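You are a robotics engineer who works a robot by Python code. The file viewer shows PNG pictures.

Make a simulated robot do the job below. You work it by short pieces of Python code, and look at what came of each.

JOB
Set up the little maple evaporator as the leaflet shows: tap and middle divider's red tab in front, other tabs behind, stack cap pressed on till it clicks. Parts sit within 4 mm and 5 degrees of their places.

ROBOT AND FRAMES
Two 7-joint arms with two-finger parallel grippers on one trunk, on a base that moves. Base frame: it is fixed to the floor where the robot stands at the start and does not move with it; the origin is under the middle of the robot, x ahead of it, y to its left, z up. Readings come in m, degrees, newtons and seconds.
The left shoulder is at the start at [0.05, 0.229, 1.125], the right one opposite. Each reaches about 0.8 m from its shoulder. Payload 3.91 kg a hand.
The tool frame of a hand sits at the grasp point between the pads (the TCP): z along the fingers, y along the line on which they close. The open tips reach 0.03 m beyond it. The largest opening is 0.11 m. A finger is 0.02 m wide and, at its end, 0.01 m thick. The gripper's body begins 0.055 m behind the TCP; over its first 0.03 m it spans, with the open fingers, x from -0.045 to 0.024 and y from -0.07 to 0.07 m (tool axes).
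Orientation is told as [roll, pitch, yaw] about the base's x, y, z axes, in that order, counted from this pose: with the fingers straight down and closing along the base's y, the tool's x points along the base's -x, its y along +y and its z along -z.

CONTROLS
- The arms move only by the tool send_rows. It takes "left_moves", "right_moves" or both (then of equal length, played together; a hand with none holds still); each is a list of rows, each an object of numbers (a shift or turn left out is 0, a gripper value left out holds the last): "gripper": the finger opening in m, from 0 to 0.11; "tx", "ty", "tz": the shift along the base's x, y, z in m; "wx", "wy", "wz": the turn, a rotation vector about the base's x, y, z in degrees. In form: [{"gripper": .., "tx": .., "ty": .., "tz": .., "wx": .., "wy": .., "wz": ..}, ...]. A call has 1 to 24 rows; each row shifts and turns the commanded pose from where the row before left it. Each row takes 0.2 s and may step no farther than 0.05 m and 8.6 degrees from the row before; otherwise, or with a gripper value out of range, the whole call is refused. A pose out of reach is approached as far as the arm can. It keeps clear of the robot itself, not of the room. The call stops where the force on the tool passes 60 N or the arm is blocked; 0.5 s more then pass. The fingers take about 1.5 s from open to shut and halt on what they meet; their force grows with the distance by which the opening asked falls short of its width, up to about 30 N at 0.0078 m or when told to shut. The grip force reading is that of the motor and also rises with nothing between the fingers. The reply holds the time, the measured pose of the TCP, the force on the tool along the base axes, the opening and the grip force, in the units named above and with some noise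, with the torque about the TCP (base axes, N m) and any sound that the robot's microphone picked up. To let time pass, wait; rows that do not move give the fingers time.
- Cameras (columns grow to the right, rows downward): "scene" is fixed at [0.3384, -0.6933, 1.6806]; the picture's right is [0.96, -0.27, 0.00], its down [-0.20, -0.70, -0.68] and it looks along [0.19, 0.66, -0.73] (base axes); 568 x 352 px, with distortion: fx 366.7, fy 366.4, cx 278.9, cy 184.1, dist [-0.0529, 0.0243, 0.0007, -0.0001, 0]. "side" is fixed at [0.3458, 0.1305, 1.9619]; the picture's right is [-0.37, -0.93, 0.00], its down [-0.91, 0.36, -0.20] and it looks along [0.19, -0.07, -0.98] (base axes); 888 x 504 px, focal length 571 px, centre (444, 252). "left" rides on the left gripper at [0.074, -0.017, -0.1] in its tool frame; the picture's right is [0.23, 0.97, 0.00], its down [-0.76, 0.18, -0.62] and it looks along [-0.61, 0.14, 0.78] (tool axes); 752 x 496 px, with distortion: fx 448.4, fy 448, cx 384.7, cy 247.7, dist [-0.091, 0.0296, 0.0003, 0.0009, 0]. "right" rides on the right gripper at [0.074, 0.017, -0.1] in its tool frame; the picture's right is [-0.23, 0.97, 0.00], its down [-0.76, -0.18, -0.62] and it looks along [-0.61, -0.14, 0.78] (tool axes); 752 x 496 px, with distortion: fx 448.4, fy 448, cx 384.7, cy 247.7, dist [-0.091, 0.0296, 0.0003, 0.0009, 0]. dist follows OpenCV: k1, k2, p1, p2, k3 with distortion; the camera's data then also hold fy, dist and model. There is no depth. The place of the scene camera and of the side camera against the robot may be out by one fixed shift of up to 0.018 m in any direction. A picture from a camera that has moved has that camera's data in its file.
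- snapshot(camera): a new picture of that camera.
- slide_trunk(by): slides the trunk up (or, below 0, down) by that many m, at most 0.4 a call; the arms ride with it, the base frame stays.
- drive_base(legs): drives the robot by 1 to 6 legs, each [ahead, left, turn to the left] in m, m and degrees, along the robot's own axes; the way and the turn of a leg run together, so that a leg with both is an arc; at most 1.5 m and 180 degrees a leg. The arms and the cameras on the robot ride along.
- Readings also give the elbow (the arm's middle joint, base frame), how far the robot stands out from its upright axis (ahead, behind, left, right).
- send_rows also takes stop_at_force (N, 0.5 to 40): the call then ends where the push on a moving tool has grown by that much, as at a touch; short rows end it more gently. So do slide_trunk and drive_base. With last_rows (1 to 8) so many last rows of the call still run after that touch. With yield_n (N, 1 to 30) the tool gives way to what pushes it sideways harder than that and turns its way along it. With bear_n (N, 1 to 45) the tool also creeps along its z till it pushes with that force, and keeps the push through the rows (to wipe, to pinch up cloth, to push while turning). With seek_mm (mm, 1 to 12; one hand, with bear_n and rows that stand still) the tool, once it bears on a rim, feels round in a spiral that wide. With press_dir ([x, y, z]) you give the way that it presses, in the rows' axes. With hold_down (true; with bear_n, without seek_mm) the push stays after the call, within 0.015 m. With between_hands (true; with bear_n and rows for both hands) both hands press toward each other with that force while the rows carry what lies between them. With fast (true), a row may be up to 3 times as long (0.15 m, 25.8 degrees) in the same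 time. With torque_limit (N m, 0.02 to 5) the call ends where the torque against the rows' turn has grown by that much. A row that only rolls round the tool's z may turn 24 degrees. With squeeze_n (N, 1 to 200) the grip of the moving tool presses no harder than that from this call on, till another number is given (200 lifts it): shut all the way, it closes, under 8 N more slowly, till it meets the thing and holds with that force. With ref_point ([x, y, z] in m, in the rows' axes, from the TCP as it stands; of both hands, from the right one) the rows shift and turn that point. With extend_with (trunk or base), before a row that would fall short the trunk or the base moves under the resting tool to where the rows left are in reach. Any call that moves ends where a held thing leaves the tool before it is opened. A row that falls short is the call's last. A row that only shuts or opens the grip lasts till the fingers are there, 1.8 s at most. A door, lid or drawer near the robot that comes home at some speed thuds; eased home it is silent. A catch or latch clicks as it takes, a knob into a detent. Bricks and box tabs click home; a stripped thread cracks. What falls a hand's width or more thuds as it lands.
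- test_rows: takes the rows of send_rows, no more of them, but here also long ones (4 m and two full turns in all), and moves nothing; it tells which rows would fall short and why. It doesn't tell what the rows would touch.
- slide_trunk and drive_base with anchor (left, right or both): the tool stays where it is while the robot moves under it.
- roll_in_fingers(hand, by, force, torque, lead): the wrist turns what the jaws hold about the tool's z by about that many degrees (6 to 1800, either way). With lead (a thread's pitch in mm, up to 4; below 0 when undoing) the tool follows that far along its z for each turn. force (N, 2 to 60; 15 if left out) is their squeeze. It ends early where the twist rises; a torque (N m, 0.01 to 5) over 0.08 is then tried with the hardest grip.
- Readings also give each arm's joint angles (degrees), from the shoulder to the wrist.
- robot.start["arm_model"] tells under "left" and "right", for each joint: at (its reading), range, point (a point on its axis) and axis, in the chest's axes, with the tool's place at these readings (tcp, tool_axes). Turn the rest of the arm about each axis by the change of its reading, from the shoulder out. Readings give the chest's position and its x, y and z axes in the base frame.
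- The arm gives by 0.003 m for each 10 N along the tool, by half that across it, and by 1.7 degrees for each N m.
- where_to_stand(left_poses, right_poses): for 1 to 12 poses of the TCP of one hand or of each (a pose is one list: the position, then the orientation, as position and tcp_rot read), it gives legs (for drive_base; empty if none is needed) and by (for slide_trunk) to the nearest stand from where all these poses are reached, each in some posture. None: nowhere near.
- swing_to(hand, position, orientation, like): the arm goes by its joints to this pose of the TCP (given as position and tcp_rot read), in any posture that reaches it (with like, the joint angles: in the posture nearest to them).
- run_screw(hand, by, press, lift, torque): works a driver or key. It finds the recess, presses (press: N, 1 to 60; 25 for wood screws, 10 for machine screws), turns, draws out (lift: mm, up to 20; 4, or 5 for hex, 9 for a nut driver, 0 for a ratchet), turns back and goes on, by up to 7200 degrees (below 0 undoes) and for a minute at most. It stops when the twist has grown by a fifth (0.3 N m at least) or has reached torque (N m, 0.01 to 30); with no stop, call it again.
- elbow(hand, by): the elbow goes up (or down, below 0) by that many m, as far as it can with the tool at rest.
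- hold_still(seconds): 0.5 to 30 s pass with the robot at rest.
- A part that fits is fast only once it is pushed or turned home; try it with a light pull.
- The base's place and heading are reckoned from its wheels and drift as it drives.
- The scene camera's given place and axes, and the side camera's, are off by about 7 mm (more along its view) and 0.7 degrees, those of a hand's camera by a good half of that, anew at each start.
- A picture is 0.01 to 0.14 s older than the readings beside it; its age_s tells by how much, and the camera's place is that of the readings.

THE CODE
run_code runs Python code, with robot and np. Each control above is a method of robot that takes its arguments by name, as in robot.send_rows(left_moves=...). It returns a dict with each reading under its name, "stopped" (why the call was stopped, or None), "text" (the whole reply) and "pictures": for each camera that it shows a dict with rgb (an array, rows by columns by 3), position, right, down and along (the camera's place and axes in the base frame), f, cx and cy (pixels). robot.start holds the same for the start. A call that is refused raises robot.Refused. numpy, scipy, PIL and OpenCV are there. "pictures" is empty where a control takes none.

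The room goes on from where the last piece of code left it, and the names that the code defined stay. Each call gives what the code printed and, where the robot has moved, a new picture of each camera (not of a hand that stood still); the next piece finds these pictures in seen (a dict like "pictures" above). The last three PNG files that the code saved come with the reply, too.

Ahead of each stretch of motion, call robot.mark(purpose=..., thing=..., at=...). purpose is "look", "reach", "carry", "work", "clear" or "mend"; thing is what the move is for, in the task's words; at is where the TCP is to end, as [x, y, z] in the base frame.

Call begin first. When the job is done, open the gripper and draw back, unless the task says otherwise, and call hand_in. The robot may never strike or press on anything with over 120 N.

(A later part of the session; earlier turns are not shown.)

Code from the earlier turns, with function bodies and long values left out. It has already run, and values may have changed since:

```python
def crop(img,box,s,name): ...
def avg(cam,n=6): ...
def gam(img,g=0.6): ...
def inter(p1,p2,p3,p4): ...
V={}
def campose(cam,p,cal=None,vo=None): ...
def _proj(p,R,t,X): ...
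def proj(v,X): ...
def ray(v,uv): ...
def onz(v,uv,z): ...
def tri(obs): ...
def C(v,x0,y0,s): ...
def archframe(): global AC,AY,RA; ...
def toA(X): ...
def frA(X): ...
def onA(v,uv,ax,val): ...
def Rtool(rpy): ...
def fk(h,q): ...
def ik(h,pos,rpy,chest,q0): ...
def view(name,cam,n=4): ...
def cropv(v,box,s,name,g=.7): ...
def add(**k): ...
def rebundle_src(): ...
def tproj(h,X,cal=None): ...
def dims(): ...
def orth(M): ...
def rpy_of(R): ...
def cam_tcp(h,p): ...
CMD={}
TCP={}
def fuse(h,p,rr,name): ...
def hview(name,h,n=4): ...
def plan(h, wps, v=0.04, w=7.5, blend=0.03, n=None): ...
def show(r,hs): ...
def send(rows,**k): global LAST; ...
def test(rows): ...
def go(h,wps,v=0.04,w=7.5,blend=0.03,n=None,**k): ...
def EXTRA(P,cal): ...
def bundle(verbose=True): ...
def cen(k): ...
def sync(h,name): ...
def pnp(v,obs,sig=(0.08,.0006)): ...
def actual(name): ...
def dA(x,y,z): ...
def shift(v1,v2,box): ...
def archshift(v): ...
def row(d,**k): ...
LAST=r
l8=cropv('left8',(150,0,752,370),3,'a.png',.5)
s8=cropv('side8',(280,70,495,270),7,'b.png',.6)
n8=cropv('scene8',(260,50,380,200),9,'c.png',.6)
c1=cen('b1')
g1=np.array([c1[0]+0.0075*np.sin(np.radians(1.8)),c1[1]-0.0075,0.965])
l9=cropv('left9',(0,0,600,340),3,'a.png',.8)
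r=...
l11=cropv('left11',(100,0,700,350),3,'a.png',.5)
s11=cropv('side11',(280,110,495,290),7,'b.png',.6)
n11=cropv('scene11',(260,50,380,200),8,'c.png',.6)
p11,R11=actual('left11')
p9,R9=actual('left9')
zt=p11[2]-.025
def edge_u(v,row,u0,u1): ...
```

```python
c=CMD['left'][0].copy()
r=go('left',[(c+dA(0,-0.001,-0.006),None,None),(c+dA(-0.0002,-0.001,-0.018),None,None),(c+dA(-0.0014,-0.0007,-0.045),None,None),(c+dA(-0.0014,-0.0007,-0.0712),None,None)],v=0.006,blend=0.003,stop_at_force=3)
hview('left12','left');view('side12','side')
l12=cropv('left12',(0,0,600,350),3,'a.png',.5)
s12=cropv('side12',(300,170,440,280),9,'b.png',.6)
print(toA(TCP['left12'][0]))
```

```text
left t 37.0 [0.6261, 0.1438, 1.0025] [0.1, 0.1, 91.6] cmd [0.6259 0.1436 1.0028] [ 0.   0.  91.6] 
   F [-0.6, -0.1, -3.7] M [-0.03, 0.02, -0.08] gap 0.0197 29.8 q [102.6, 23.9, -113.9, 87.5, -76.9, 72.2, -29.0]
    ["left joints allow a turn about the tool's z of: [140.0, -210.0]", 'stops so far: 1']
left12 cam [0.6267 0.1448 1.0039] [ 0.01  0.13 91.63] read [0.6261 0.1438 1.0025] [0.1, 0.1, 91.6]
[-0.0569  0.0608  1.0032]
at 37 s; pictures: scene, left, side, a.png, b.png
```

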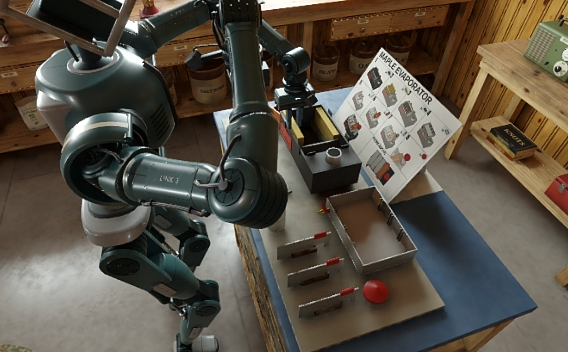

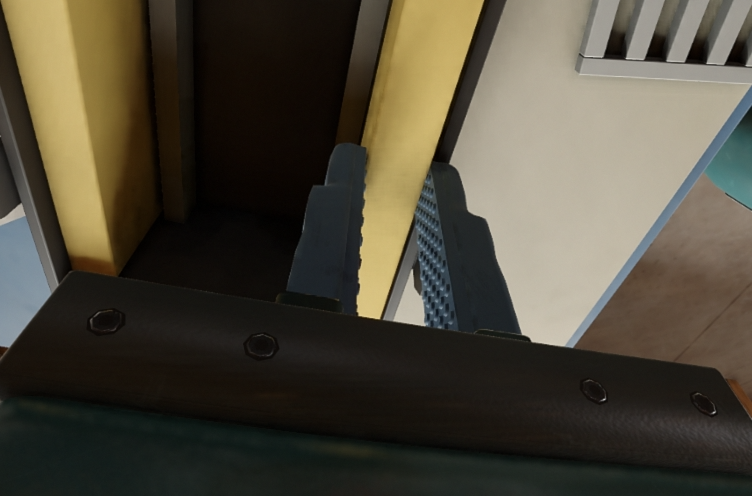

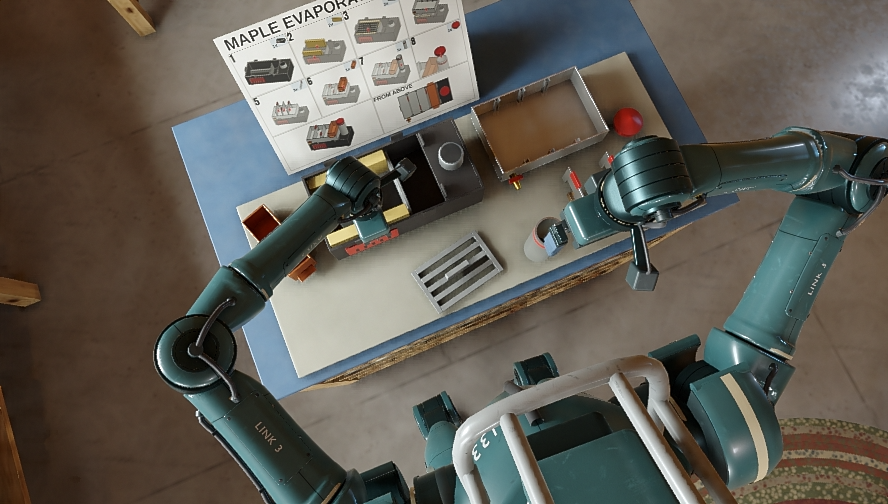

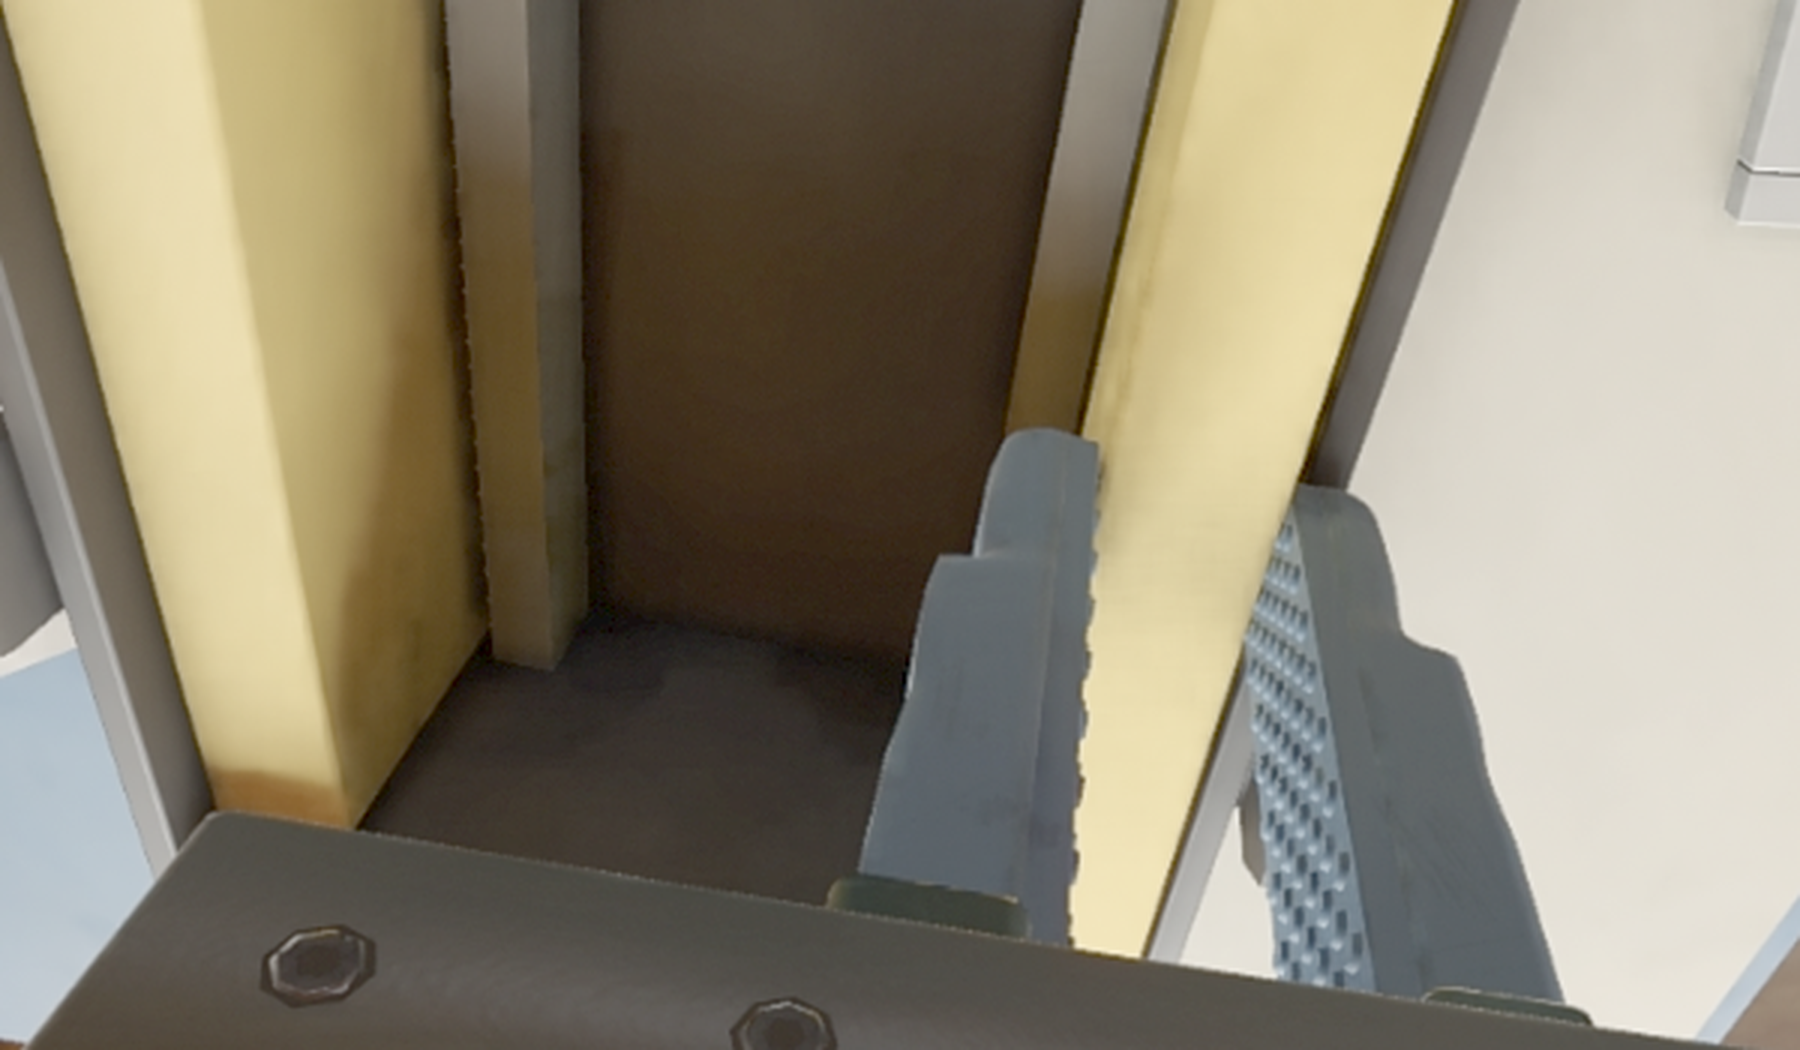

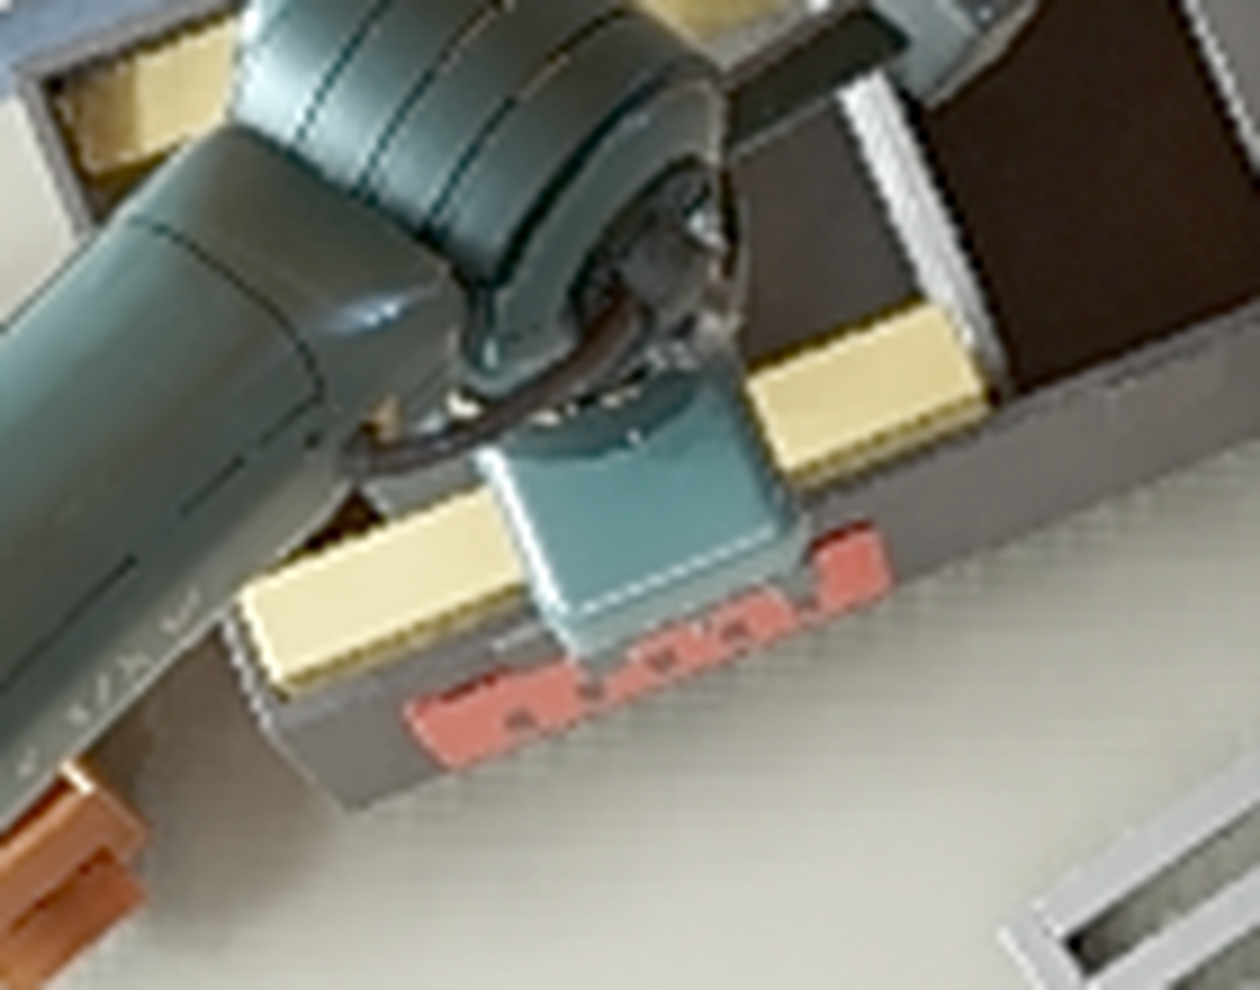

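```python
def frontgap(v,l,a,b):
    zt=TCP[v][0][2]-.025
    print('wall outer',onA(*l(a,0),2,AC[2]),onA(*l(b,957),2,AC[2]),'top front',onA(*l(1453,0),2,zt),onA(*l(1143,957),2,zt))
frontgap('left12',l12,1520,1183)
r=send({'left':[row(dA(-.0005,0,0)),row(dA(-.0005,0,-.0003)),{},{},{}]},stop_at_force=4)
hview('left13','left');l13=cropv('left13',(0,0,600,350),3,'a.png',.5);print(toA(TCP['left13'][0]))
```

```text
wall outer [-0.0746  0.0005  0.97  ] [-0.0749  0.1303  0.97  ] top front [-0.0667  0.0011  0.9782] [-0.0672  0.1229  0.9782]
left t 38.1 [0.6246, 0.1429, 1.002] [0.0, 0.0, 91.6] cmd [0.6249 0.1435 1.0025] [ 0.   0.  91.6] 
   F [0.7, -0.6, -3.5] M [0.0, -0.01, 0.01] gap 0.0197 30.0 q [102.7, 23.9, -113.9, 87.9, -77.1, 72.1, -28.7]
    ['left_mean force: [-0.26, 0.27, -4.08]', 'right_mean force: [0.38, -0.11, -0.44]', "left joints allow a turn about the tool's z of: [140.0, -210.0]", 'stops so far: 1']
left13 cam [0.6257 0.1431 1.0035] [ 0.02  0.07 91.63] read [0.6246 0.1429 1.002 ] [0.0, 0.0, 91.6]
[-0.0582  0.0596  1.0028]
at 38 s; pictures: scene, side, a.png
```

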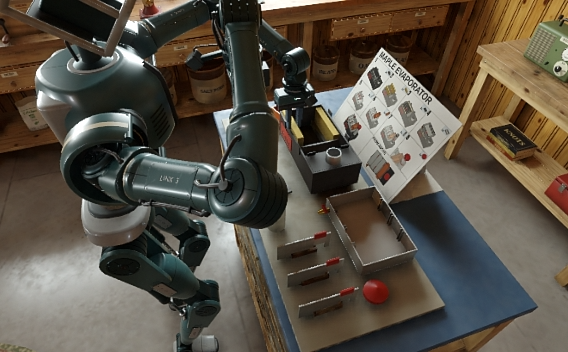

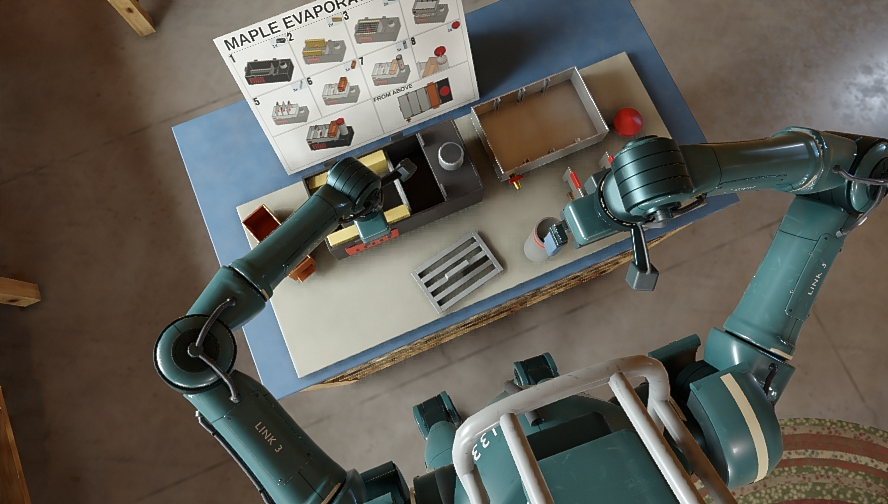

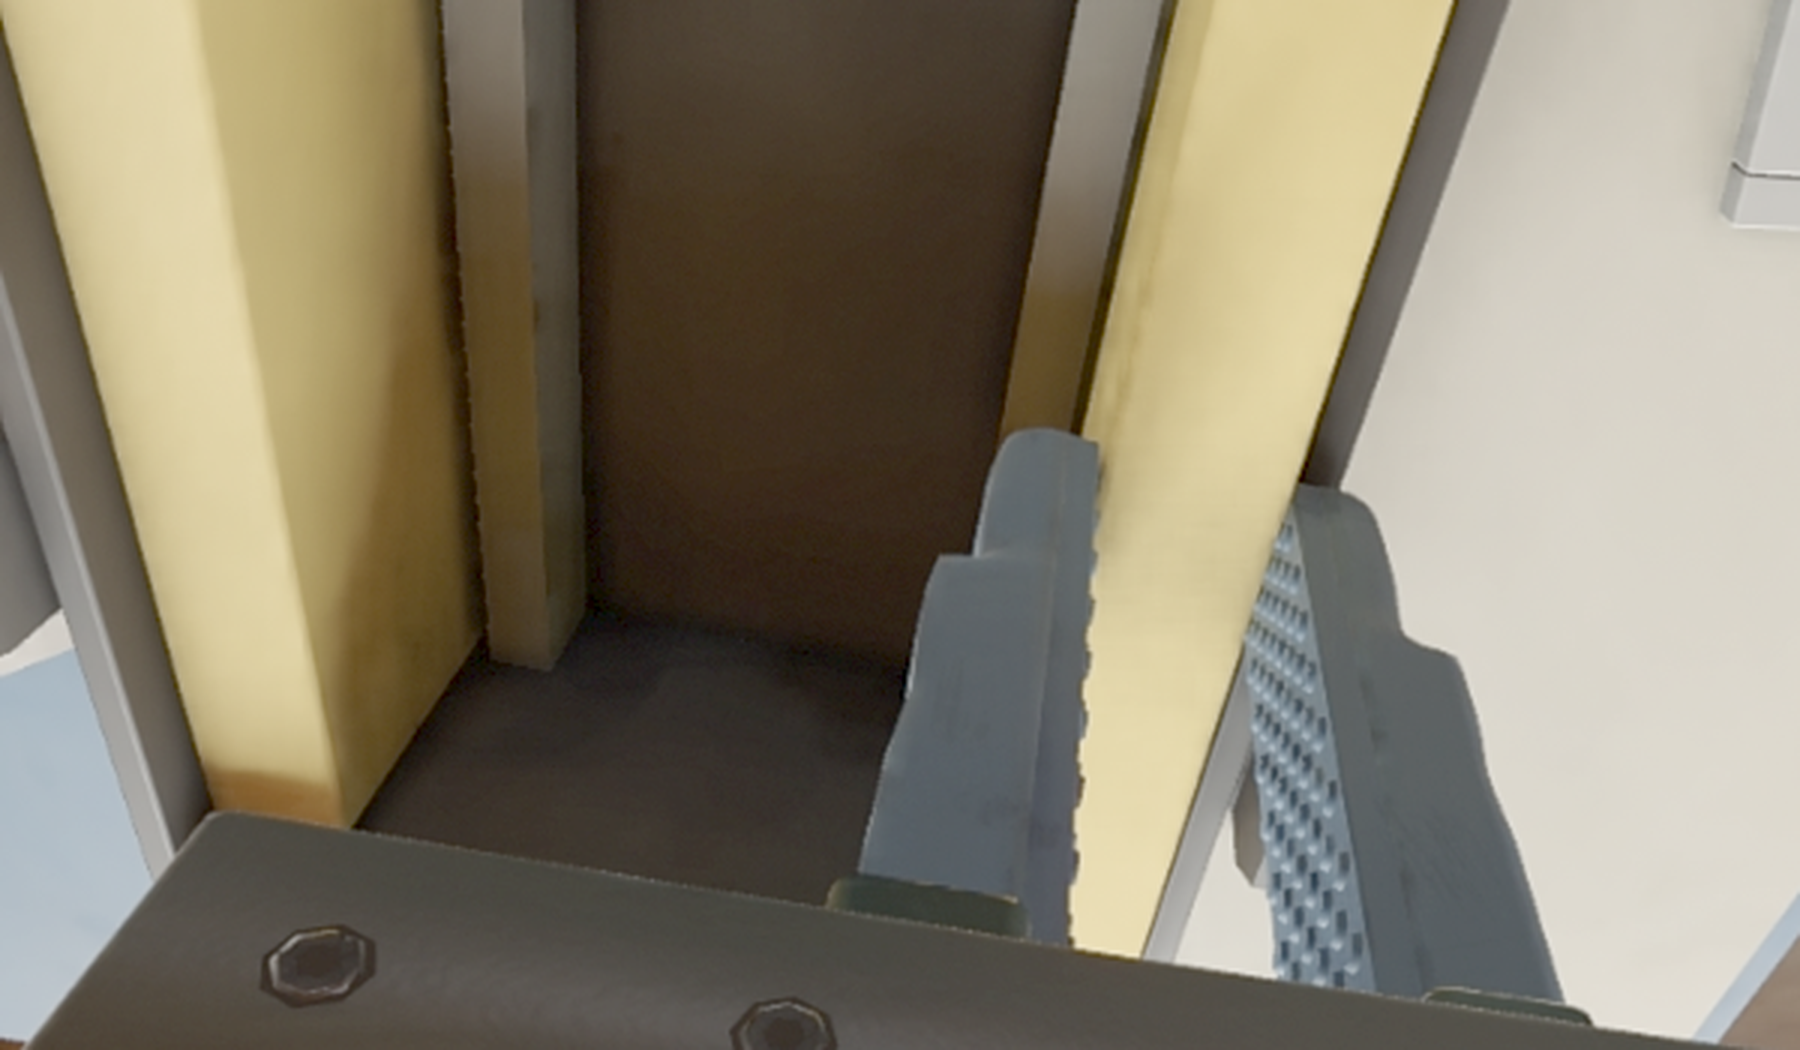

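```python
robot.mark(purpose='clear',thing='second fire brick',at=[0.625,0.143,1.038])
r=send({'left':[{'gripper':0.026},{},{'tz':0.008},{'tz':0.015},{'tz':0.012}]})
hview('left14','left');view('side14','side');view('scene14','scene')
l14=cropv('left14',(0,0,600,350),3,'a.png',.5)
n14=cropv('scene14',(260,50,380,200),8,'c.png',.6)
```

```text
left t 39.8 [0.6254, 0.1445, 1.0399] [0.0, 0.1, 91.6] cmd [0.6249 0.1435 1.0375] [ 0.   0.  91.6] 
   F [-0.7, 0.1, -0.1] M [0.0, 0.02, 0.0] gap 0.0256 0.0 q [105.9, 24.6, -111.8, 88.1, -74.6, 75.9, -29.4]
    ["left joints allow a turn about the tool's z of: [140.0, -210.0]", 'stops so far: 1']
left14 cam [0.6246 0.1446 1.0399] [ 0.05  0.07 91.69] read [0.6254 0.1445 1.0399] [0.0, 0.1, 91.6]
at 40 s; pictures: scene, left, side, a.png, c.png
```

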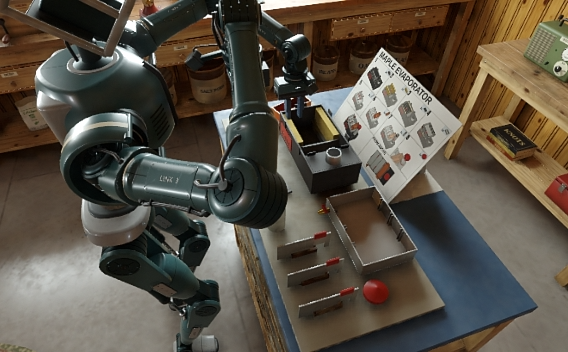

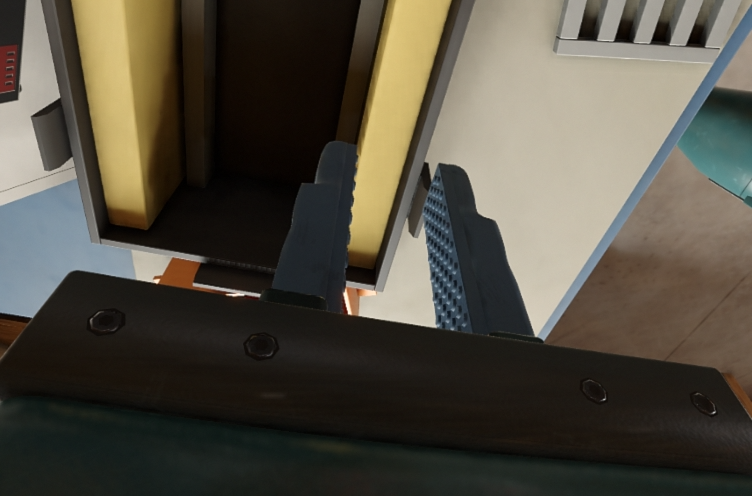

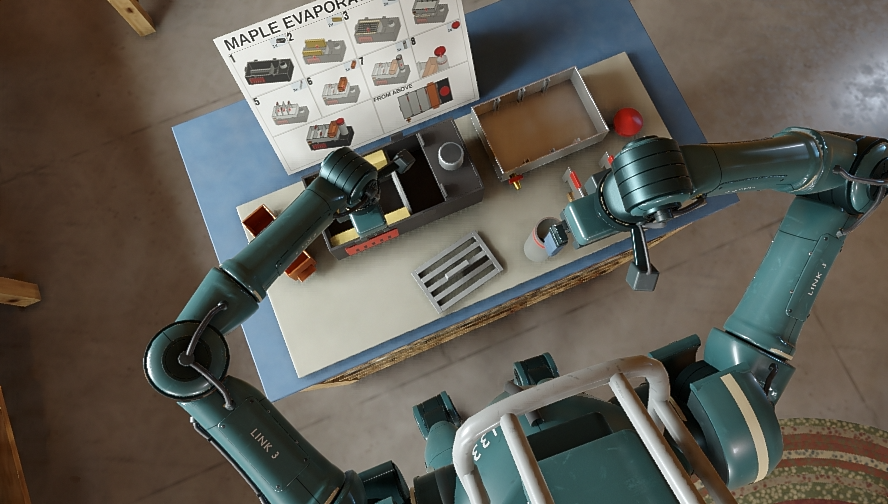

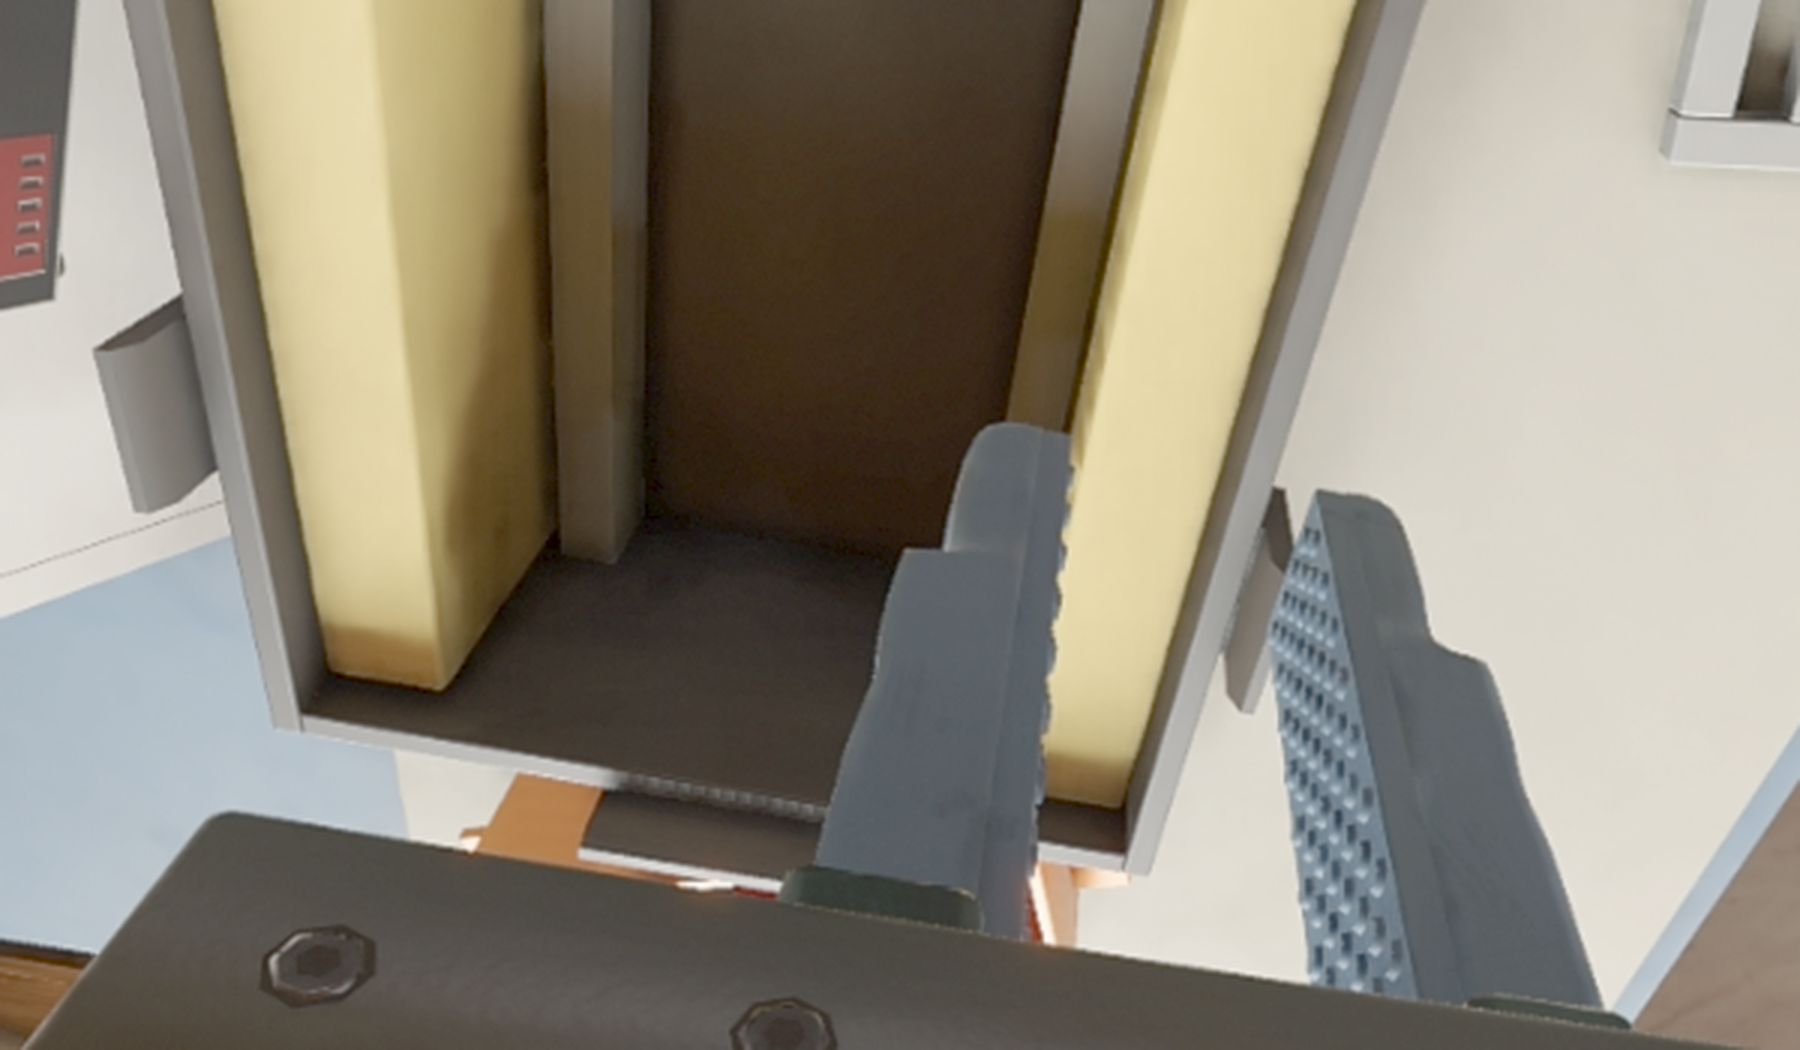

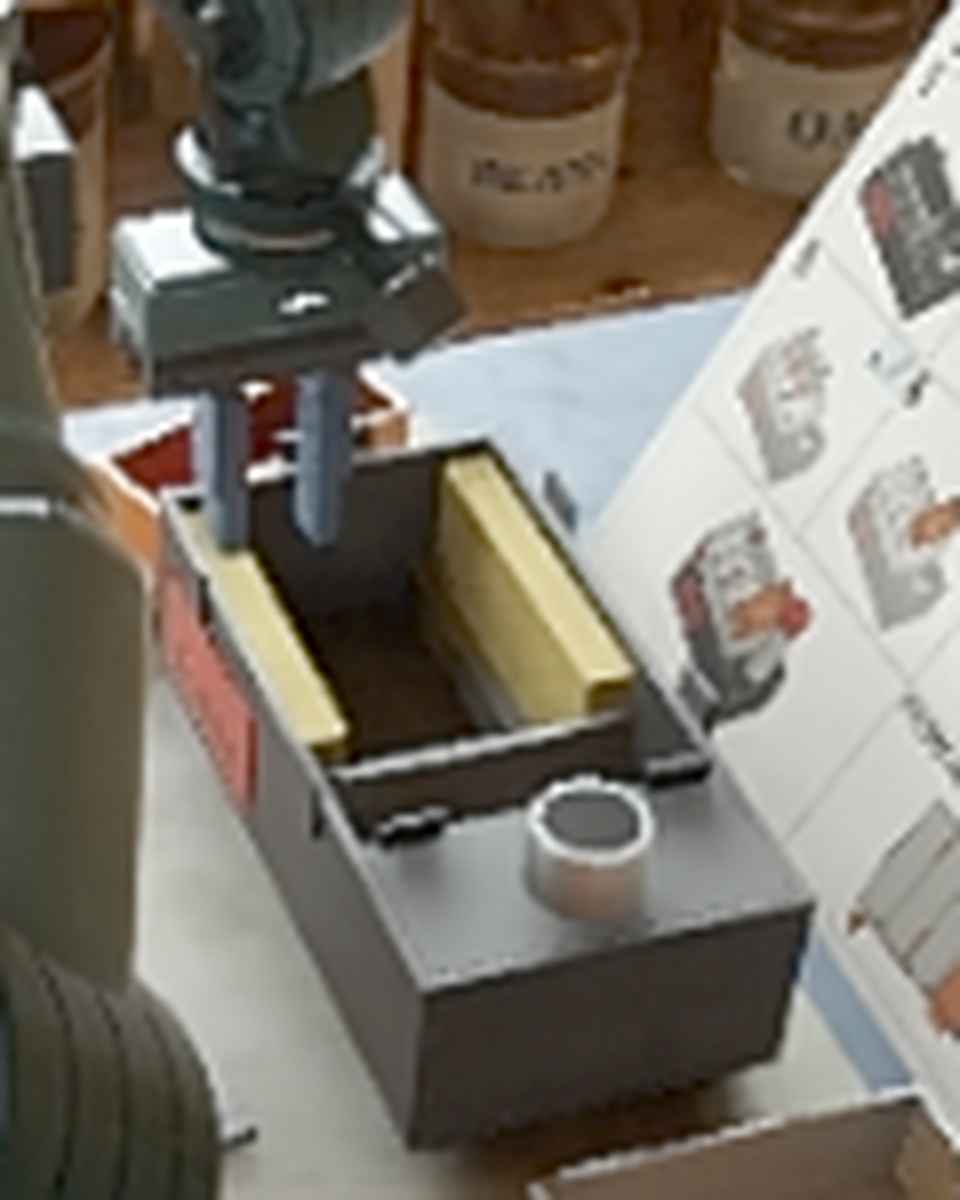

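```python
add(aBL=l14(273,727),aFL=l14(1148,875),aiFL=l14(1124,857),gBL=l14(1669,162),k1FL=l14(442,692),rBfL=l14(614,564))
cg=cen('g');print(cg)
CMD['left'][0]=CMD['left'][0]+[0,0.0004,0.001]
robot.mark(purpose='reach',thing='grate',at=[cg[0],cg[1],0.915])
r=go('left',[([0.535,0.06,1.015],[0,0,101],0.028),([cg[0],cg[1],0.975],[0,0,103.2],0.028),([cg[0],cg[1],0.95],None,None)],v=0.03,blend=0.02)
hview('left15','left');view('side15','side')
l15=cropv('left15',(100,0,700,350),3,'a.png',1)
s15=cropv('side15',(290,120,490,275),8,'b.png',.6)
```

```text
[0.5055 0.0291 0.8778]
left t 42.2 [0.5058, 0.0295, 0.9477] [0.3, -0.1, 103.3] cmd [0.5055 0.0291 0.95  ] [  0.    0.  103.2] 
   F [-0.8, 0.2, -0.9] M [-0.04, -0.01, 0.0] gap 0.0289 0.0 q [100.6, 7.8, -117.1, 101.0, -83.4, 63.1, 12.6]
    ["left joints allow a turn about the tool's z of: [180.0, -160.0]", 'stops so far: 1']
left15 cam [0.5053 0.0296 0.9489] [  0.11  -0.1  103.34] read [0.5058 0.0295 0.9477] [0.3, -0.1, 103.3]
at 42 s; pictures: scene, left, side, a.png, b.png
```

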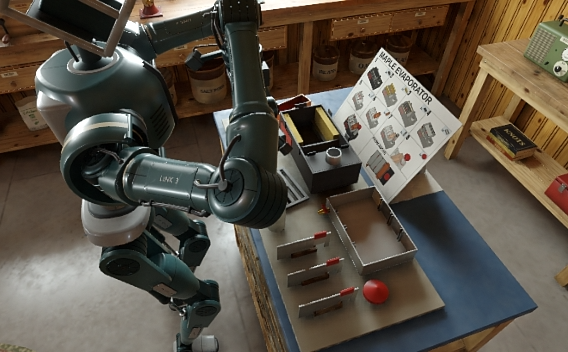

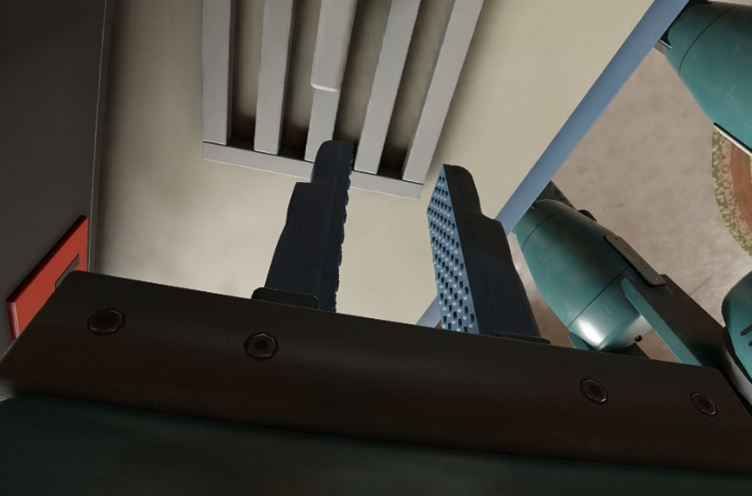

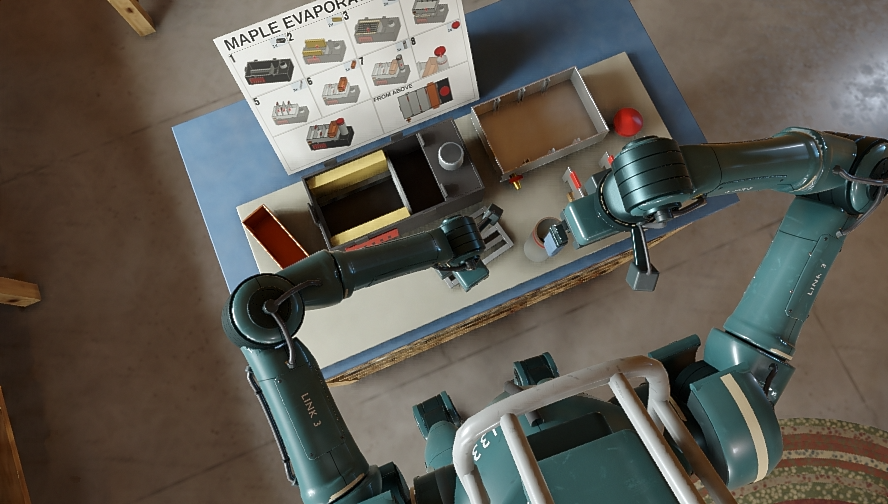

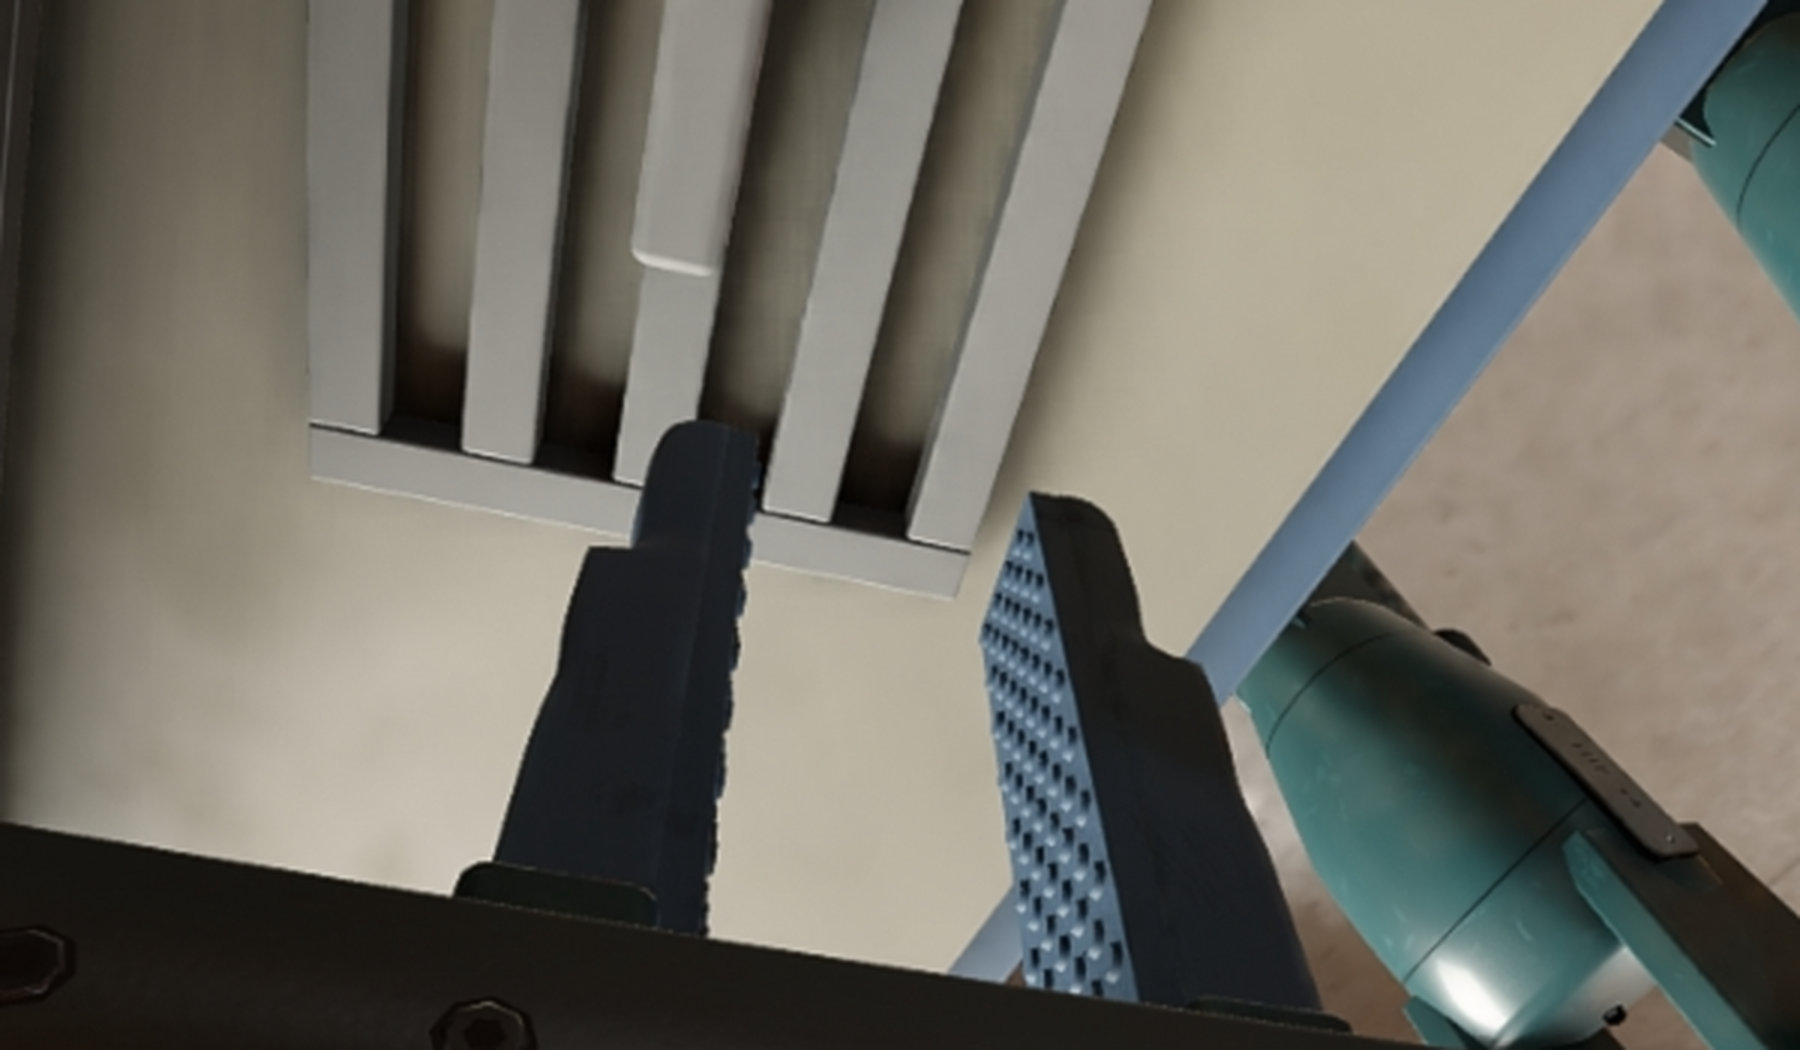

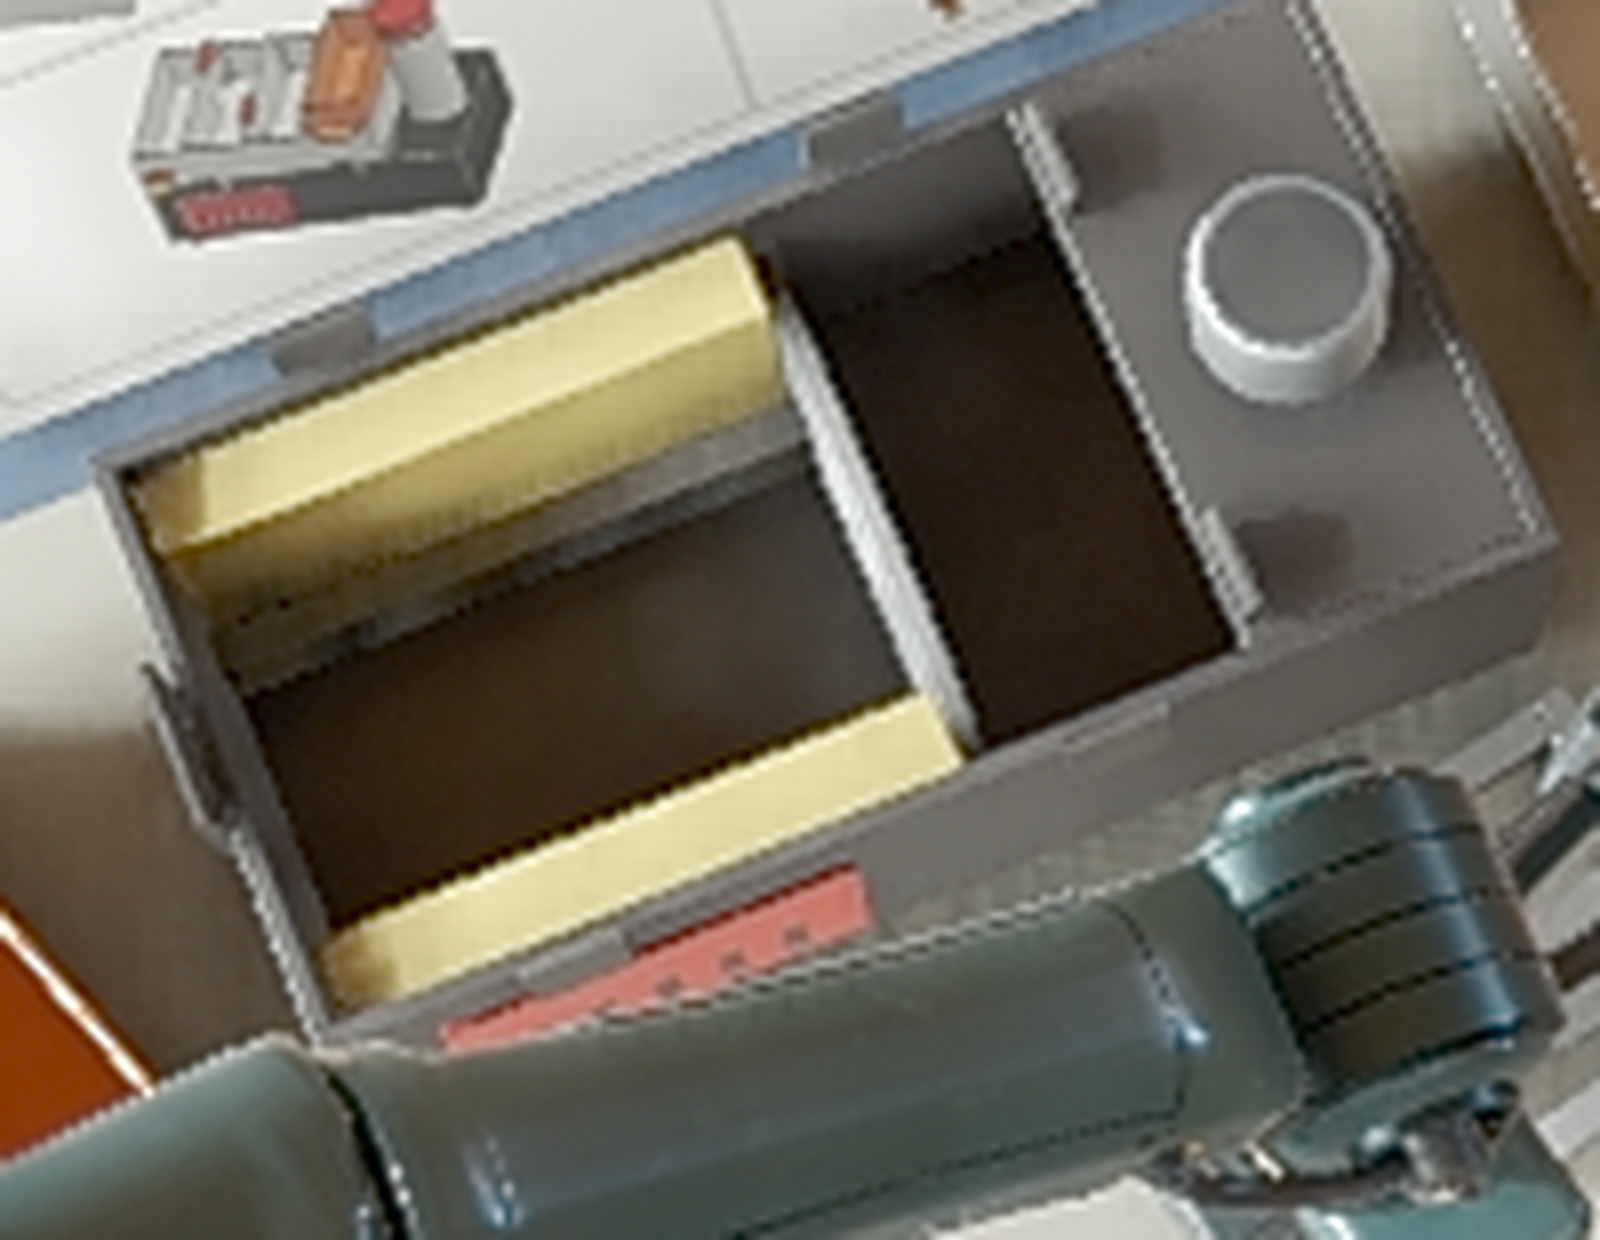

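```python
hview('right15','right');view('scene15','scene')
r15=cropv('right15',(420,0,752,220),5,'a.png',.8)
cropv('side15',(400,180,580,320),8,'b.png',.8)
d=np.abs(V['side15'][1]['rgb'].astype(int)-V['side9'][1]['rgb']).clip(0,80)*3
crop(d.astype(np.uint8),(160,0,760,420),2,'c.png')
a=onz(*l15(311,479),.878);b=onz(*l15(955,601),.878);print(a,b,np.linalg.norm(a-b),np.degrees(np.arctan2(*(a-b)[1::-1])))
a2=onz(*l15(306,0),.878);b2=onz(*l15(1152,0),.878);print(a2,b2,np.degrees(np.arctan2(*(a-a2)[1::-1])),np.degrees(np.arctan2(*(b-b2)[1::-1])))
print(LAST['text'])
```

```text
right15 cam [ 0.4363 -0.1288  1.2565] [ 0.09 -0.   -0.31] read [ 0.4344 -0.1269  1.2571] [0.0, 0.0, -0.2]
[0.5716 0.0764 0.878 ] [0.4788 0.0543 0.878 ] 0.09542407584657216 13.414181225158183
[0.5867 0.0144 0.878 ] [ 0.4983 -0.0284  0.878 ] 103.65850600550957 103.28108894231536
clock: 42.2
left_position: [0.5058, 0.0295, 0.9477]
left_tcp_rot: [0.3, -0.1, 103.3]
left_wrist_force: [-0.8, 0.2, -0.9]
left_moment: [-0.04, -0.01, 0.0]
left_finger_gap: 0.0289
left_finger_force: 0.0
left_joint angles: [100.6, 7.8, -117.1, 101.0, -83.4, 63.1, 12.6]
left_elbow: [0.485, 0.2949, 1.2715]
right_position: [0.4344, -0.1269, 1.2571]
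right_tcp_rot: [0.0, 0.0, -0.2]
right_wrist_force: [-0.8, -1.4, -0.3]
right_moment: [0.0, 0.04, 0.0]
right_finger_gap: 0.11
right_finger_force: 0.0
right_joint angles: [114.1, 46.2, -70.5, 118.6, -55.3, 112.1, -97.7]
right_elbow: [0.3795, -0.3987, 1.322]
left joints allow a turn about the tool's z of: [180.0, -160.0]
trunk travel left (down, up): [-0.444, 0.059]
robot x, y, heading: [0.1278, 0.0461, -0.3]
stands out: [0.439, 0.295, 0.313, 0.506]
chest position: [0.1267, 0.0451, 1.2246]
chest axes: [[1.0, -0.0032, -0.0001], [0.0032, 1.0, 0.0], [0.0001, 0.0, 1.0]]
stops so far: 1
at 42 s; pictures: a.png, b.png, c.png
```

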